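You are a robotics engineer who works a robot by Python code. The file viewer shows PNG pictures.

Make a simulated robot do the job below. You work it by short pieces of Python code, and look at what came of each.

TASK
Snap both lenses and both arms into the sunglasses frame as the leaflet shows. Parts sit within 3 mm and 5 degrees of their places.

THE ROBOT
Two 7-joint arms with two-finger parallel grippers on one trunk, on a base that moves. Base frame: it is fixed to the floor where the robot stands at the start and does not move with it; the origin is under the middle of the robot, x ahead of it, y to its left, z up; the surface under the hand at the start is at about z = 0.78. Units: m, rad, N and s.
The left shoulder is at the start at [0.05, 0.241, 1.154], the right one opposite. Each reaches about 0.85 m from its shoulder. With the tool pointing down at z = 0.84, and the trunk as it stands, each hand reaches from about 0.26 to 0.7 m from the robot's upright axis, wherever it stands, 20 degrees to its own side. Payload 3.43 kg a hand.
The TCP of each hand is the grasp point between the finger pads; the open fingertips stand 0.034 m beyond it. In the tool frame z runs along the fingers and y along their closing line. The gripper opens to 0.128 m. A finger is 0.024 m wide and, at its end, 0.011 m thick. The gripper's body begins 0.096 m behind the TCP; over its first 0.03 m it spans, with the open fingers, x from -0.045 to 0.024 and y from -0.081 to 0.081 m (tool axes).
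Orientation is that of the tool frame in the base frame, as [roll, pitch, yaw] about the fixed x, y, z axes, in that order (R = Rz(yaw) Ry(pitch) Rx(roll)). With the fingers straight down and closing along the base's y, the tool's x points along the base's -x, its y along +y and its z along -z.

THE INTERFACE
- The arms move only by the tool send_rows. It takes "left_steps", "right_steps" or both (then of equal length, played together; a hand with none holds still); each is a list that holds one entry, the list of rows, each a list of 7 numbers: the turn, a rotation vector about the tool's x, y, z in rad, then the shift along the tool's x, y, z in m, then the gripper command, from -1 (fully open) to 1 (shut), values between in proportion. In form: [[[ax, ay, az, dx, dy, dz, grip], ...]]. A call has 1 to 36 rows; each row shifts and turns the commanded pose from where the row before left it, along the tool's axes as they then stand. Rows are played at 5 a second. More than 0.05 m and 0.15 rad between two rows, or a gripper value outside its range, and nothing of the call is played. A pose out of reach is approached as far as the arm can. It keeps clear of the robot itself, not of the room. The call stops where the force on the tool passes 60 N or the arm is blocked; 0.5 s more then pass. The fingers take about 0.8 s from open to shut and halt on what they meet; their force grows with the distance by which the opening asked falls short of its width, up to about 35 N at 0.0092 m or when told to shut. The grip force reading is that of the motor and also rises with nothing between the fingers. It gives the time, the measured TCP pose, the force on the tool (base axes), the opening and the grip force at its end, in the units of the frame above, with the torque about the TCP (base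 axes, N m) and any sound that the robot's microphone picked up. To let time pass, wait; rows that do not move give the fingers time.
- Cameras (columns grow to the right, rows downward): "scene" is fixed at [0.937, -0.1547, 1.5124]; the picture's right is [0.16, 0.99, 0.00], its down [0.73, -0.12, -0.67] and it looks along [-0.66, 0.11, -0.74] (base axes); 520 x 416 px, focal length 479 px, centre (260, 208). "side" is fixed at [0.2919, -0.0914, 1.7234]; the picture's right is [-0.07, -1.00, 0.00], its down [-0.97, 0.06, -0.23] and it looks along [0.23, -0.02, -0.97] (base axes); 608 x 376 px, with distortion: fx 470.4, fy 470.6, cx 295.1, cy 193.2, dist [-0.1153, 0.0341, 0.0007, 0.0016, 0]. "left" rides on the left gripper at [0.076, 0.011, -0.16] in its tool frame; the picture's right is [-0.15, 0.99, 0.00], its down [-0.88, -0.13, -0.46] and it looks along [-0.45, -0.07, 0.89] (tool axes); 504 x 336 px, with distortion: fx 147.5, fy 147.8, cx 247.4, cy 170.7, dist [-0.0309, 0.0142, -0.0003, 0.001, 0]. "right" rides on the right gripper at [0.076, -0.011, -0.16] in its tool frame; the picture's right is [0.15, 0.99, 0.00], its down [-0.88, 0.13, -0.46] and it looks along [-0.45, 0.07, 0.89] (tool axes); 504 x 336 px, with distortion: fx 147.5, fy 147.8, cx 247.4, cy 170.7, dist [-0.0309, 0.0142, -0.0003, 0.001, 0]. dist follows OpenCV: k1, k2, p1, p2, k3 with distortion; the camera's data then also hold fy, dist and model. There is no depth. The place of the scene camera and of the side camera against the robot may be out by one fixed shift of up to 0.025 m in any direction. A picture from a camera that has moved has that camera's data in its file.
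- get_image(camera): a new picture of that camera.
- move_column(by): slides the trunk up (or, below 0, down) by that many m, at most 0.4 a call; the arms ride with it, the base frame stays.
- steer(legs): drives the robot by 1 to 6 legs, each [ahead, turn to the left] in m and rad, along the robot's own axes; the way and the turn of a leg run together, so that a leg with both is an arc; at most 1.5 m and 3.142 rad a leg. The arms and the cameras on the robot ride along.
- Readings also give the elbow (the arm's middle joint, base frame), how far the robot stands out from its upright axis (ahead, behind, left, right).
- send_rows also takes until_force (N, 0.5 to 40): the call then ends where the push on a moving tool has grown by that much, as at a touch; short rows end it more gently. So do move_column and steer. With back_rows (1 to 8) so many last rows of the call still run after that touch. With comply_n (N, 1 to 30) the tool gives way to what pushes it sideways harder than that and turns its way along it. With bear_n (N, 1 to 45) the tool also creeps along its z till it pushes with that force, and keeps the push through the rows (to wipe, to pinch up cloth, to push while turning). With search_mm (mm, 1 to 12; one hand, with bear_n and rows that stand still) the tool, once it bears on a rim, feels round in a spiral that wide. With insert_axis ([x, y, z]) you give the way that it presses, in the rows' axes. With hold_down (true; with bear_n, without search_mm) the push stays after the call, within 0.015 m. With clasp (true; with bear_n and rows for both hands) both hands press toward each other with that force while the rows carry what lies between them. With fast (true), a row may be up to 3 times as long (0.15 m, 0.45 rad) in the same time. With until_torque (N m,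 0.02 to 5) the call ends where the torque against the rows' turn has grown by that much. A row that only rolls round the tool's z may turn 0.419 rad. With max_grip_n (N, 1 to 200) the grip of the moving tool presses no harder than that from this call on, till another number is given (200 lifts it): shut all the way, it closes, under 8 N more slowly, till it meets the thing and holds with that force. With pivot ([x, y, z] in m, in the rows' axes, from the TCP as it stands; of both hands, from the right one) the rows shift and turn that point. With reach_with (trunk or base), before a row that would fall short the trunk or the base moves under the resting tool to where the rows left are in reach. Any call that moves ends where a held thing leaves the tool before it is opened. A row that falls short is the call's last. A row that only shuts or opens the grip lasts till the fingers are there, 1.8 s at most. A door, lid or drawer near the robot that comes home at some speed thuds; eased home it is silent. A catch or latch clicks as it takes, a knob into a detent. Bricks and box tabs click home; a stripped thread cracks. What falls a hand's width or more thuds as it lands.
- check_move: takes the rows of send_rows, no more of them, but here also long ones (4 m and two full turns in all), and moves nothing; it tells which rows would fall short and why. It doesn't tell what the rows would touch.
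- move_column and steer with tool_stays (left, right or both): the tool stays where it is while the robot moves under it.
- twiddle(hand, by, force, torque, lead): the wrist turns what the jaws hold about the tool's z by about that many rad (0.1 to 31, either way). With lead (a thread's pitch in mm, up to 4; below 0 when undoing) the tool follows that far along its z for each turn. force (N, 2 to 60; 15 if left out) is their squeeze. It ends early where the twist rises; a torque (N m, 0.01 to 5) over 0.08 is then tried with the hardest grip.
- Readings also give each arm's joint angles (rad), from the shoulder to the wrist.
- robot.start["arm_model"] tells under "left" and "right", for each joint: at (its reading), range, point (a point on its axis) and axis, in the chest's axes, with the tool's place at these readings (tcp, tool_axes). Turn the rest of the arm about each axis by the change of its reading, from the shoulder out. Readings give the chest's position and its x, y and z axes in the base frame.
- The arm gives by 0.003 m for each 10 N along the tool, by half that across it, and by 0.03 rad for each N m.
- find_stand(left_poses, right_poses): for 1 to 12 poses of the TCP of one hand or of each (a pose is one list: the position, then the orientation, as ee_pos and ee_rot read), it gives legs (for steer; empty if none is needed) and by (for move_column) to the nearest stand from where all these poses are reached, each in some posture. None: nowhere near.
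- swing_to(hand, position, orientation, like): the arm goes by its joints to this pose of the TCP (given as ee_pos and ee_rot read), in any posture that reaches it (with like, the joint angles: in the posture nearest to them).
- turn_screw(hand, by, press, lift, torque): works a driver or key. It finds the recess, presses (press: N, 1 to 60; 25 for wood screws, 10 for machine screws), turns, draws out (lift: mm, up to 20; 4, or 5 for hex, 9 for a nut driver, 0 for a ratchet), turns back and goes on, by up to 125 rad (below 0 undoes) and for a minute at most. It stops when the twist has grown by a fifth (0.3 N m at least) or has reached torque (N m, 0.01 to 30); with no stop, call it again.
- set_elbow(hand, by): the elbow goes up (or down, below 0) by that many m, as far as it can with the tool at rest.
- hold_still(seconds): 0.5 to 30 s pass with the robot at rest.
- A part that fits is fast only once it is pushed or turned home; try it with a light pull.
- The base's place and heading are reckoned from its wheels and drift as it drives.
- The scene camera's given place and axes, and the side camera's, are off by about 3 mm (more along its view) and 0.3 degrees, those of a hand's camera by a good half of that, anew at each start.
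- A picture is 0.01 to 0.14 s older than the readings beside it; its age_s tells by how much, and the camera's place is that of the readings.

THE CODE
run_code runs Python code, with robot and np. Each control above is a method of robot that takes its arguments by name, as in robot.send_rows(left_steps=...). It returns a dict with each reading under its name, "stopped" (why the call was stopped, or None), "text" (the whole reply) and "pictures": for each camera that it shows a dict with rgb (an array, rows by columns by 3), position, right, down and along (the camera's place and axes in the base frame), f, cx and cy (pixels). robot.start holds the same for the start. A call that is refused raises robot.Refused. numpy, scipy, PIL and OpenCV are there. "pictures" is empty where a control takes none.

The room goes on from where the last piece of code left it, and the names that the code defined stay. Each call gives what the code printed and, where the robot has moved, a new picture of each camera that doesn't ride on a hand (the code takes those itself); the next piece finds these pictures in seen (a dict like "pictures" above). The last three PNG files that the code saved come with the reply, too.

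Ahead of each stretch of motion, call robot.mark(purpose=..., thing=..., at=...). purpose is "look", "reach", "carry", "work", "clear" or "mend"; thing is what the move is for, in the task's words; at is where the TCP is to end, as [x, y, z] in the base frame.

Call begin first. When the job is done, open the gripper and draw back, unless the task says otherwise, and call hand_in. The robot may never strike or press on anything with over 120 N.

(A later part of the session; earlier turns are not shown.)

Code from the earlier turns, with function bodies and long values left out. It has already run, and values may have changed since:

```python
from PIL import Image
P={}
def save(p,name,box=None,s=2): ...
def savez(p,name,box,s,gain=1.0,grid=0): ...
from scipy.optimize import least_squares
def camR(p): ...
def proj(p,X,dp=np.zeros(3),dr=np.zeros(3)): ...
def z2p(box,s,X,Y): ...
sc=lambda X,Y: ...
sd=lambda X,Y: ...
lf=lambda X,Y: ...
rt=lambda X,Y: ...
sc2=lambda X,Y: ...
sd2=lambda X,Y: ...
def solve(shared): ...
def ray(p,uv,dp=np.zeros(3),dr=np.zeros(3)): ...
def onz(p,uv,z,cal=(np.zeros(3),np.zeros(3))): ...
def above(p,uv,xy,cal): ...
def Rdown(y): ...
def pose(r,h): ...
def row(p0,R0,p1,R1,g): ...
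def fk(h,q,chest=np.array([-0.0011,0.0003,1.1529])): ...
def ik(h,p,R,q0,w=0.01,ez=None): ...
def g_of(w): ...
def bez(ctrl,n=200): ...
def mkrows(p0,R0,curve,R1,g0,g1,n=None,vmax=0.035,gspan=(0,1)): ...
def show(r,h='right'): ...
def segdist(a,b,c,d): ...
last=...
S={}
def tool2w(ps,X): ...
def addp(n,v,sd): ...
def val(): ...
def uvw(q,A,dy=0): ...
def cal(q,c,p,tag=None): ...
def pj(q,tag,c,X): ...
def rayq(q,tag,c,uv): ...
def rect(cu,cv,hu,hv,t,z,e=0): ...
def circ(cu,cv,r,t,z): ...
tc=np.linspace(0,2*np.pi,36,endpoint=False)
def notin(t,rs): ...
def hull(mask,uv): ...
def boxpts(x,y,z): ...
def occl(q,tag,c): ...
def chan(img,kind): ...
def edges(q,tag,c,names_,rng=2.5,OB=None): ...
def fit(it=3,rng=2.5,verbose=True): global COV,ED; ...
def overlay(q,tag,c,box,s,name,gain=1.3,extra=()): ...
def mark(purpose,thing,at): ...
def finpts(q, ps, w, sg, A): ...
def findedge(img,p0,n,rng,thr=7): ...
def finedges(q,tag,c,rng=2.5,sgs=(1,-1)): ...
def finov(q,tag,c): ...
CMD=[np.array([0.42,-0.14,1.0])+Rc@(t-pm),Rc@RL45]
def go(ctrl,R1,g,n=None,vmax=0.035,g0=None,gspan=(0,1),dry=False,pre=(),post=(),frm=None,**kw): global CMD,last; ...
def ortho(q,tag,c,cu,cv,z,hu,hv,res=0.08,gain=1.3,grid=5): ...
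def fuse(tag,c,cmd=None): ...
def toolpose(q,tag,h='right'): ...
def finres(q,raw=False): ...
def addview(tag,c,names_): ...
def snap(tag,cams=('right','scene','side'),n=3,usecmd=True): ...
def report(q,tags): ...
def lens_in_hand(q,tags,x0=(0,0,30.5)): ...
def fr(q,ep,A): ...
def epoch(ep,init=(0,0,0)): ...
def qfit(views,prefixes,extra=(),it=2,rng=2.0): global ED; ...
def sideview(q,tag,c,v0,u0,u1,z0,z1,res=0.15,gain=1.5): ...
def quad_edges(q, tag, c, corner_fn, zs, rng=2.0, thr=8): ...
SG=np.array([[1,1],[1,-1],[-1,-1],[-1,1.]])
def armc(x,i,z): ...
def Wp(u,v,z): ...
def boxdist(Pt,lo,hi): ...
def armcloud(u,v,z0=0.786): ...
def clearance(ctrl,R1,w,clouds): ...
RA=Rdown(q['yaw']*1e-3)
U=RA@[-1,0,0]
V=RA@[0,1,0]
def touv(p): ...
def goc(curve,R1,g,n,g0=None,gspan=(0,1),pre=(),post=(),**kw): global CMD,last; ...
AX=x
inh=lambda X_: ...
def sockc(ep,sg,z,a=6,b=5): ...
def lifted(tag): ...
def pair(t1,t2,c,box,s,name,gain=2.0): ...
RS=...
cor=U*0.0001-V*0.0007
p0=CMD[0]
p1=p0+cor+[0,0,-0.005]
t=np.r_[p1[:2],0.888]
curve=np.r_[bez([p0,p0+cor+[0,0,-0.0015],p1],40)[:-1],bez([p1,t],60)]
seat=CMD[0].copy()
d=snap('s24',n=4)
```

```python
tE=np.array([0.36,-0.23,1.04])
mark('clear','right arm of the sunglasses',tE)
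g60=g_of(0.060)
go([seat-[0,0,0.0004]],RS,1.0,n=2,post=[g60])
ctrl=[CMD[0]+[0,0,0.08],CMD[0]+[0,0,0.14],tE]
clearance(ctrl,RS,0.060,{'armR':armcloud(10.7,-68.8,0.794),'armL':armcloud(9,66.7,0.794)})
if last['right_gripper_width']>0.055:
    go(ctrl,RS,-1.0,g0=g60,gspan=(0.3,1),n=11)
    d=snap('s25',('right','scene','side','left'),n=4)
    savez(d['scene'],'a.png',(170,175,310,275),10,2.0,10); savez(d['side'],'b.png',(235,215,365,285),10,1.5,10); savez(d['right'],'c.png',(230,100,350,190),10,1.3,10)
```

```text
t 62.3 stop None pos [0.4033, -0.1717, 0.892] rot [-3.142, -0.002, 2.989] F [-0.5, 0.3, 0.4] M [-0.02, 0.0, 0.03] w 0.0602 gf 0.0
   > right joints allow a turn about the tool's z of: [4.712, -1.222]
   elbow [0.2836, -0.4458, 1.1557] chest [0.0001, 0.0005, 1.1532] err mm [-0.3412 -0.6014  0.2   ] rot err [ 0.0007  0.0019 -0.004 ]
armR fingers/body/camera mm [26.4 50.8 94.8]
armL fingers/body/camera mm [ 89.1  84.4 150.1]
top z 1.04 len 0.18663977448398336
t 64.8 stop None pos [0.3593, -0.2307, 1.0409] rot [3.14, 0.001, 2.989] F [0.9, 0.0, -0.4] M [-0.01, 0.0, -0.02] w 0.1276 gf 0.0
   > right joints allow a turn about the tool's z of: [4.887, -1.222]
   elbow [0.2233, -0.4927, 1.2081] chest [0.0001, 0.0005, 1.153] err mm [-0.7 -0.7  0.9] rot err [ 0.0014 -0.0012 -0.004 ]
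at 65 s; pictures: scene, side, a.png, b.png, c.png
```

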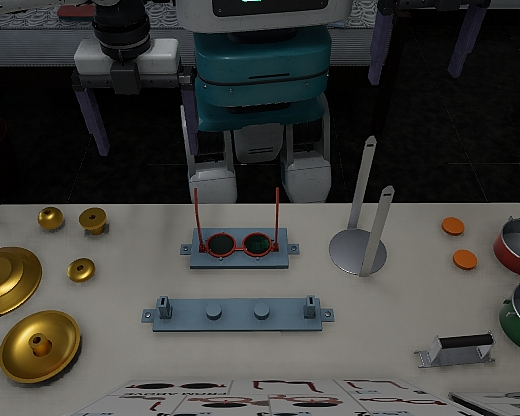

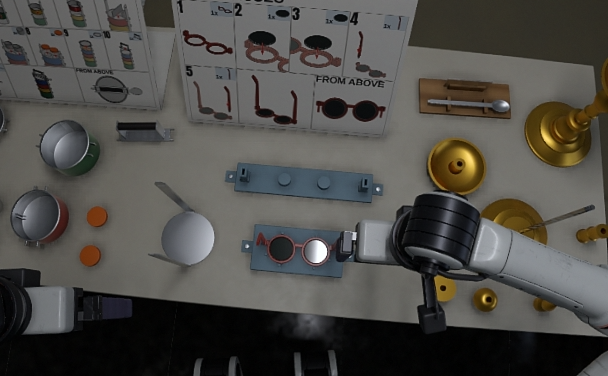

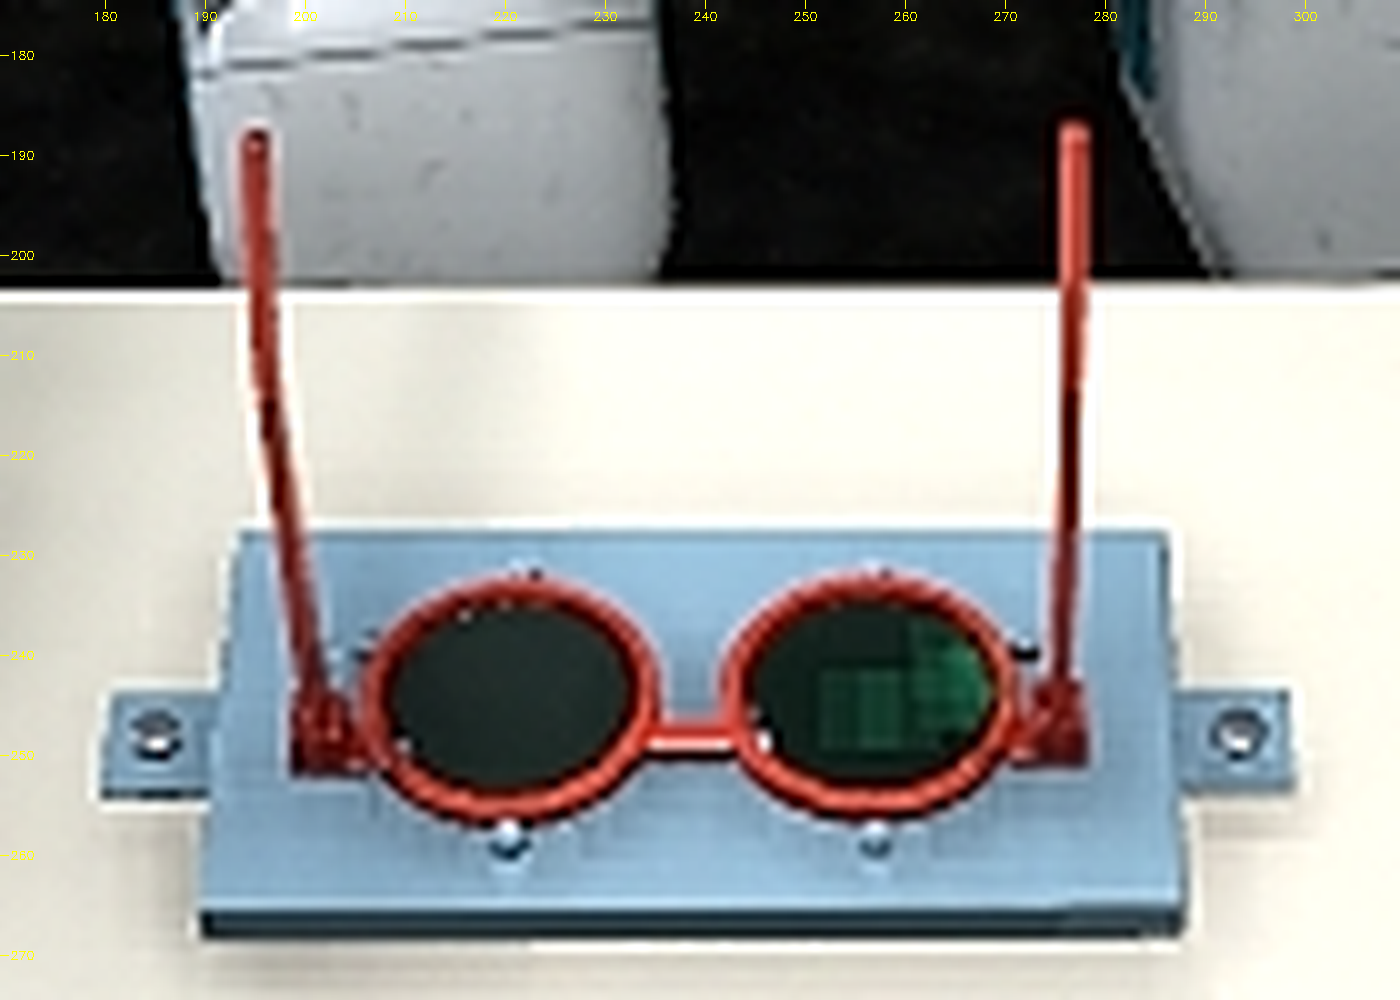

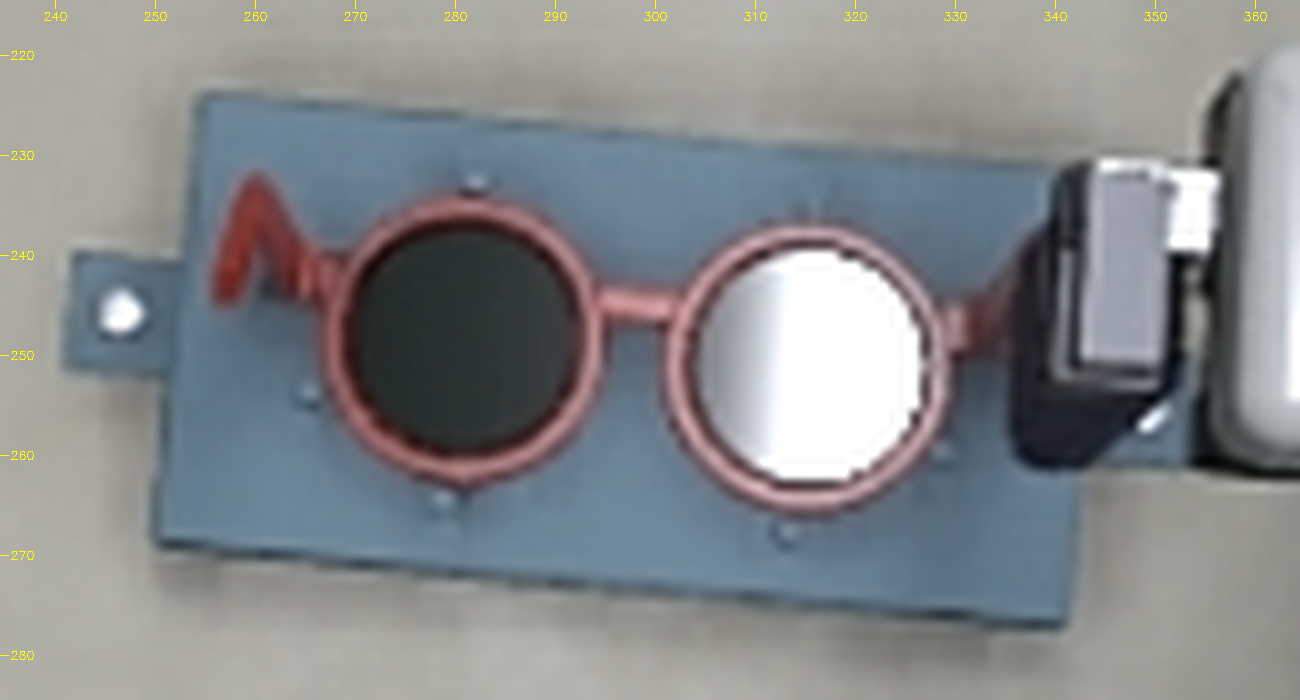

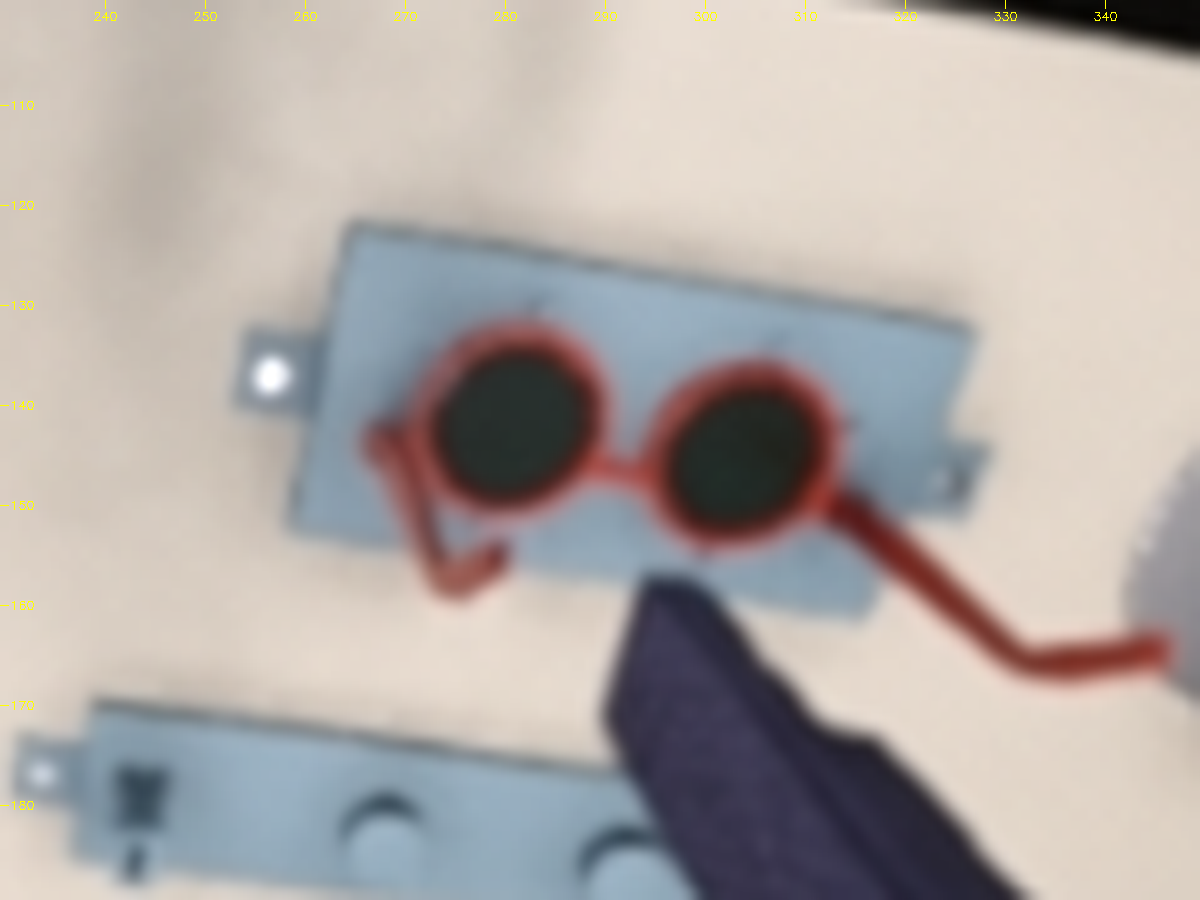

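```python
epoch('G',(0,-1.1,10))
addview('s25','right',['jig','rack','GroL','GroR']); addview('s25','scene',['GroL','GroR']); addview('s25','side',['GroL','GroR'])
q=qfit([('s25','right'),('s25','scene'),('s25','side')],['s25right','G'])
for sn,sg in(('L',1),('R',-1)):
    def ac(x,z):
        a=AX[8]+AX[9]*(z-83)/50
        return fr(q,'G',np.c_[10.1+x[0]+x[2]*(z-22)*1e-3+SG[:,0]*a,sg*67.7+x[1]+x[3]*(z-22)*1e-3+SG[:,1]*AX[10],np.full(4,z)])
    x=np.zeros(4)
    for it in range(2):
        D=[(c,e) for c in('right','scene') for e in quad_edges(q,'s25',c,lambda z:ac(x,z),np.arange(40,110,4.),1.3)]
        x=least_squares(lambda x:[((pj(q,'s25',c,ac(x,z)[k])[0]-E)@n)/0.4 for c,(z,k,n,E) in D],x,loss='soft_l1').x
    print('arm',sn,'offset mm',np.round(x[:2],1),'lean deg',np.round(np.degrees(x[2:]*1e-3),1))
    lc=lambda x,t:fr(q,'G',circ(x[0],sg*q['rimv']+x[1],x[3],t,q['jz']+q['rh']+x[2]))
    x=np.array([0,0,-0.5,23.]); D=[]
    for c in ('right','scene')+(('side',) if sn=='L' else ()):
        a=pj(q,'s25',c,lc(x,tc)); nn=a-a.mean(0); nn/=np.linalg.norm(nn,axis=1)[:,None]
        for i in range(len(tc)):
            e=findedge(S['s25'][c]['rgb'],a[i],nn[i],1.1)
            if e is not None: D.append((c,tc[i:i+1],nn[i],e))
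    x=least_squares(lambda x:[((pj(q,'s25',c,lc(x,t))[0]-E)@n)/0.4 for c,t,n,E in D],x,loss='soft_l1').x
    print('lens',sn,'du,dv,dz,r mm',np.round(x,1))
ims=[]
for c in('scene','side'):
    a=np.asarray(P[c+'2']['rgb'],np.float32); b=S['s25'][c]['rgb']; df=np.clip(np.abs(b*np.median(a/(b+1e-3))-a)*4,0,255).astype(np.uint8)
    ims.append(np.pad(df,((0,416-df.shape[0]),(0,0),(0,0))))
Image.fromarray(np.hstack(ims)).save('a.png')
```

```text
{'Gu': 0.22, 'Gv': -1.13, 'Gyaw': 7.45, 's25rightp0': 0.54, 's25rightr0': 1.58, 's25rightp1': 0.1, 's25rightr1': -0.12, 's25rightp2': 0.02, 's25rightr2': -0.24}
arm L offset mm [-0.4  0.3] lean deg [1.1 0.1]
lens L du,dv,dz,r mm [ 0.2  0.1  0.2 23.9]
arm R offset mm [-3.5 -1.1] lean deg [2.3 0.4]
lens R du,dv,dz,r mm [ 0.5  0.3  0.6 23.9]
at 65 s; pictures: a.png
```

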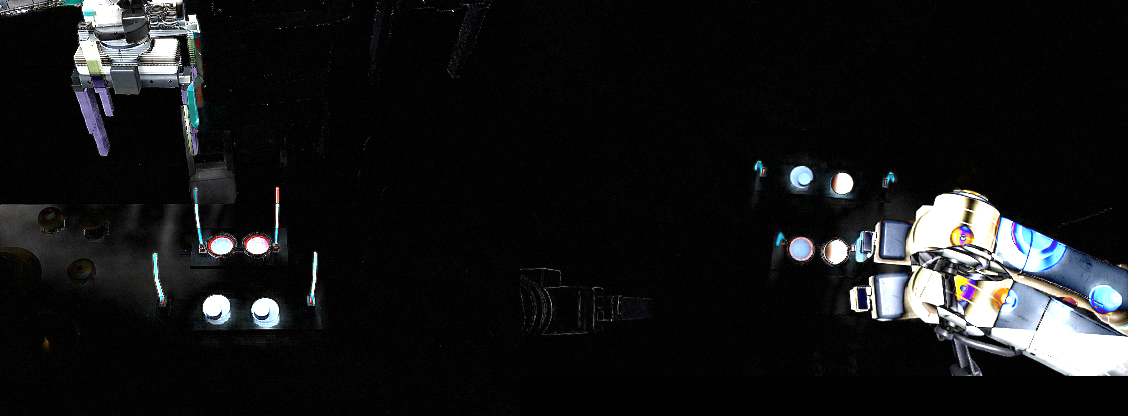

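```python
def tri(obs_):
    s=least_squares(lambda x:np.concatenate([pj(q,'s25',c,fr(q,'G',x))[0]-uv for c,uv in obs_.items()]),[0,0,150.]); return np.round(s.x,1),np.round(s.fun,2)
print('tip L',tri({'scene':(276.9,187.9),'right':(345.0,164.7)}))
print('tip R',tri({'scene':(195.0,188.7),'right':(279.1,155.2)}))
def line(sg): return fr(q,'G',[[10.1,sg*67.7,z] for z in np.arange(22,116,6.)]+[[10.1-21.5*s,sg*67.7,115+39*s] for s in np.linspace(0,1,6)])
addview('s25','left',['jig']); S['s25']['lpose']=pose(last,'left'); fuse('s25','left'); q=val()
overlay(q,'s25','right',(255,125,350,175),15,'a.png',1.3,[line(1),line(-1)])
overlay(q,'s25','left',(105,145,200,200),15,'b.png',1.3,[line(1),line(-1)])
overlay(q,'s25','scene',(180,180,295,260),12,'c.png',2.0,[line(1),line(-1)])
```

```text
tip L (array([ -9.2,  67.7, 152.6]), array([-0.2 ,  0.17,  0.27, -0.02]))
tip R (array([ -9.2, -68.1, 152.6]), array([-0.23,  0.09,  0.28, -0.03]))
at 65 s; pictures: a.png, b.png, c.png
```

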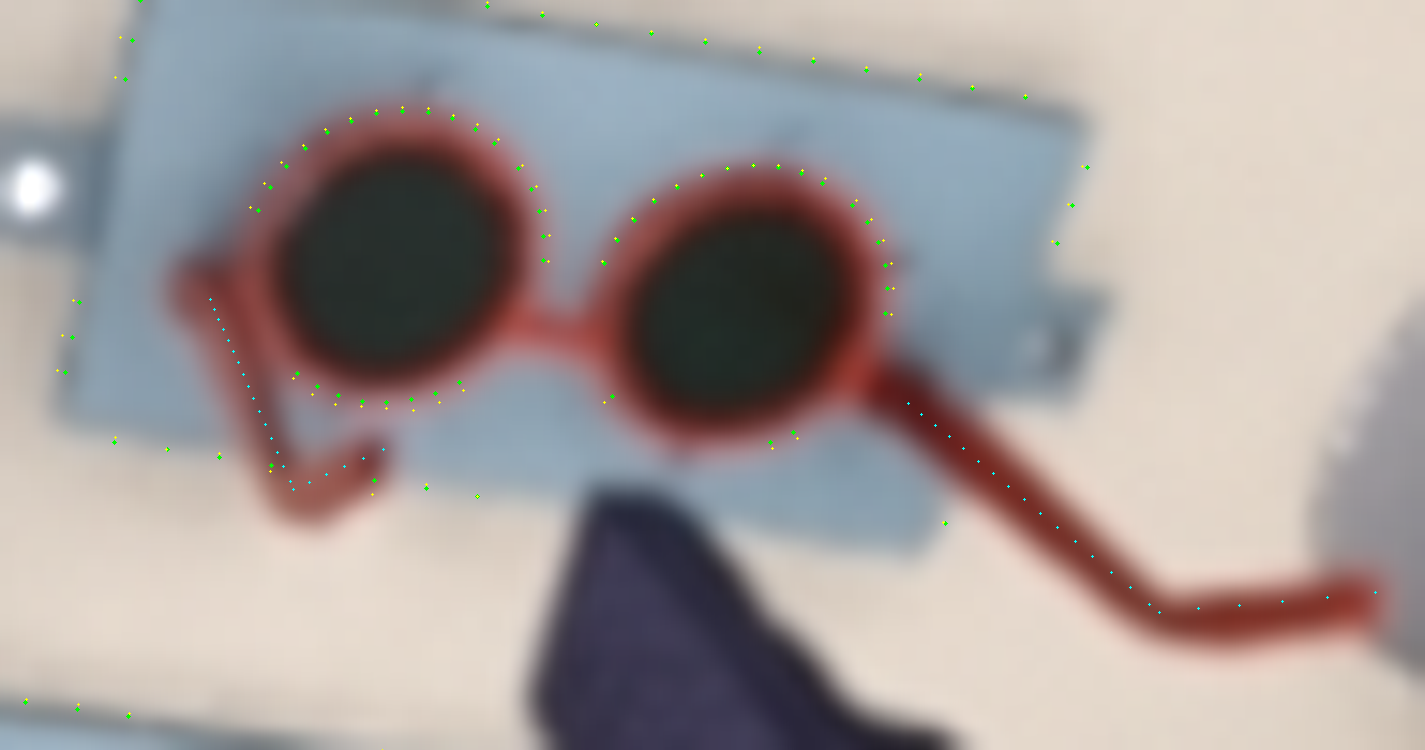

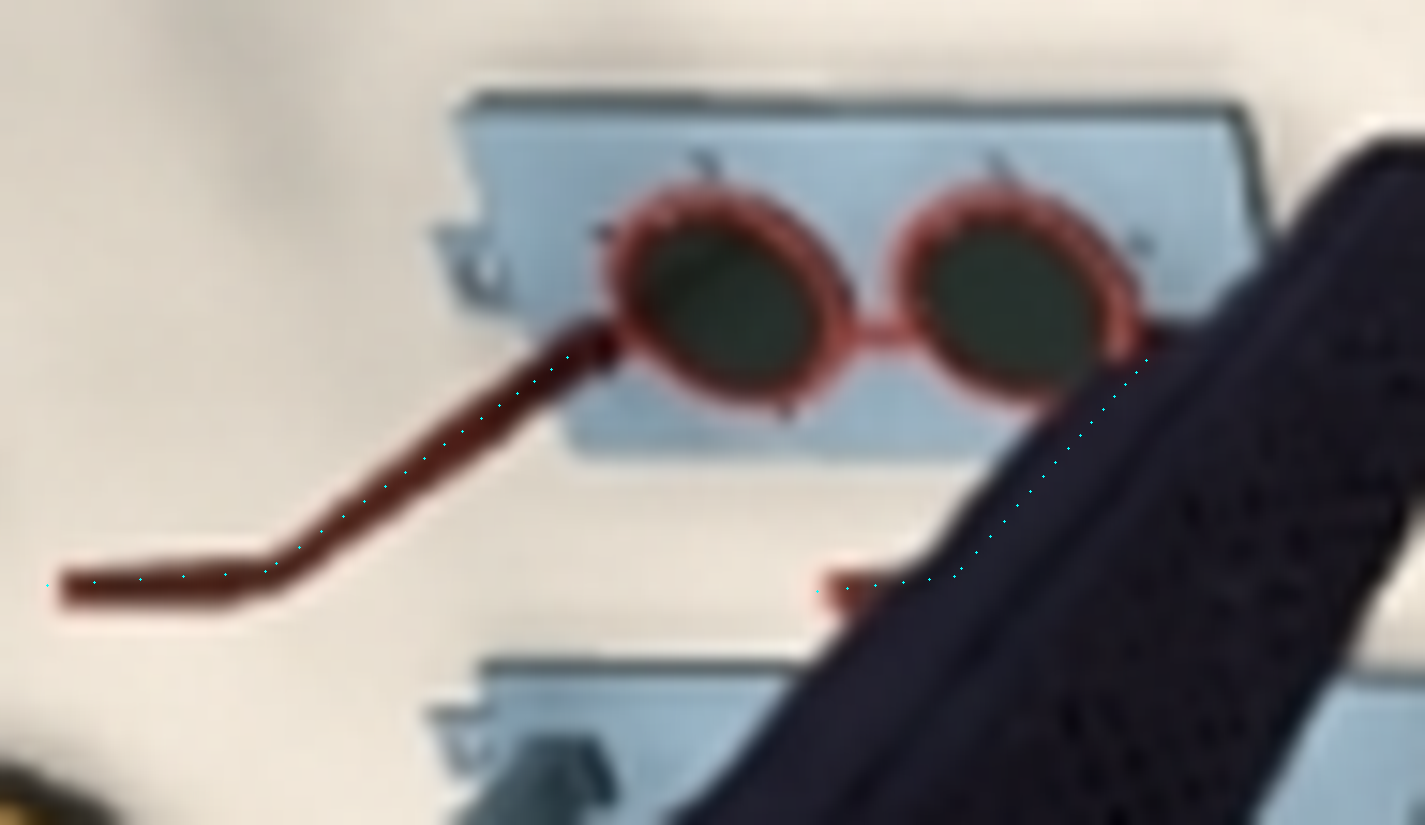

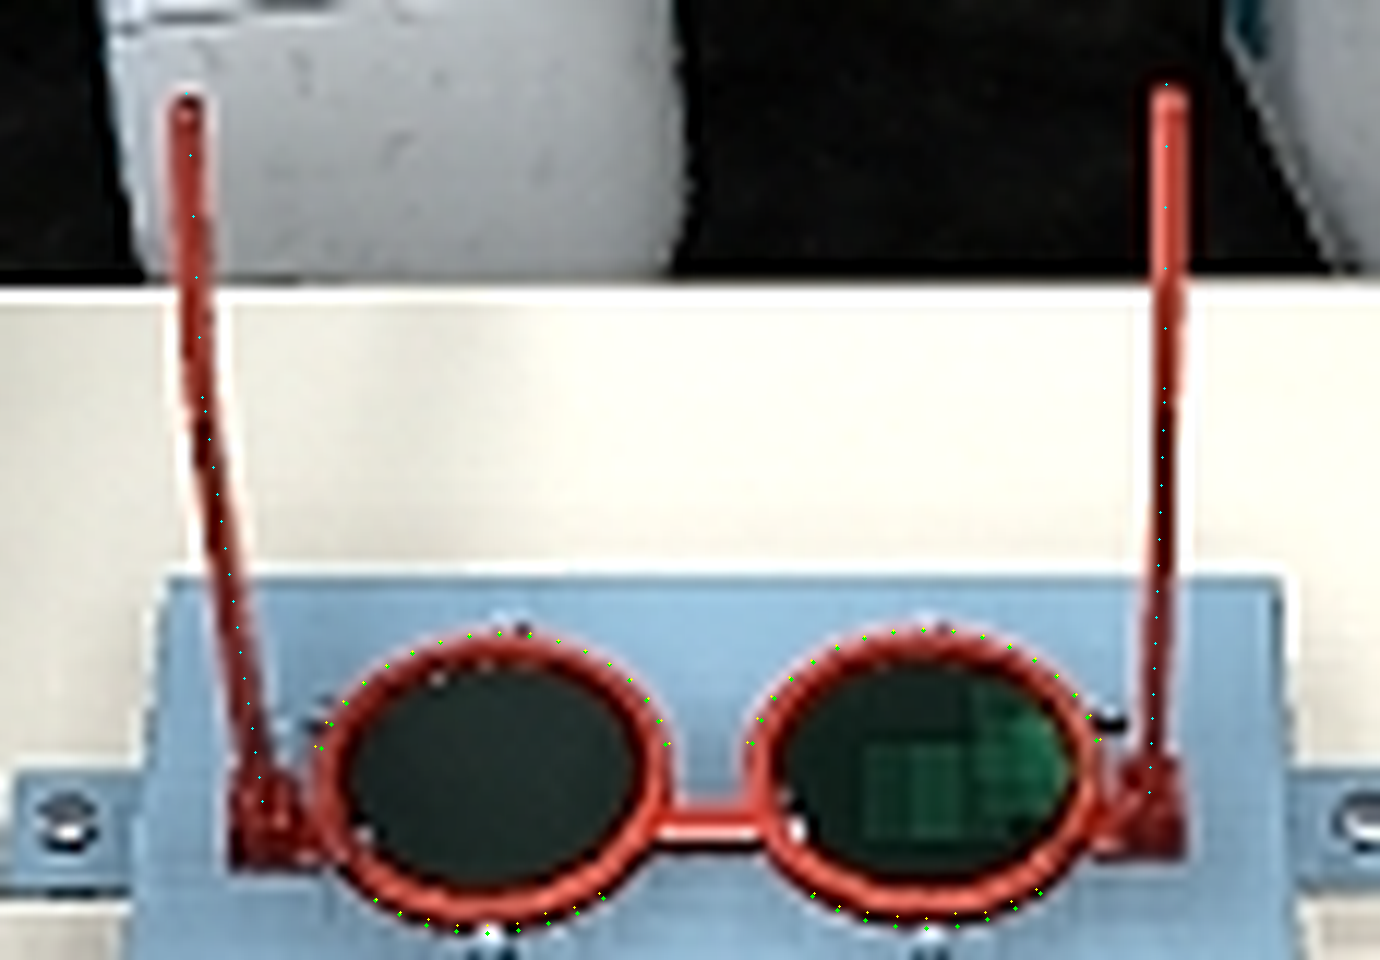

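Request:
hand_in()

```text
Handed in.
```

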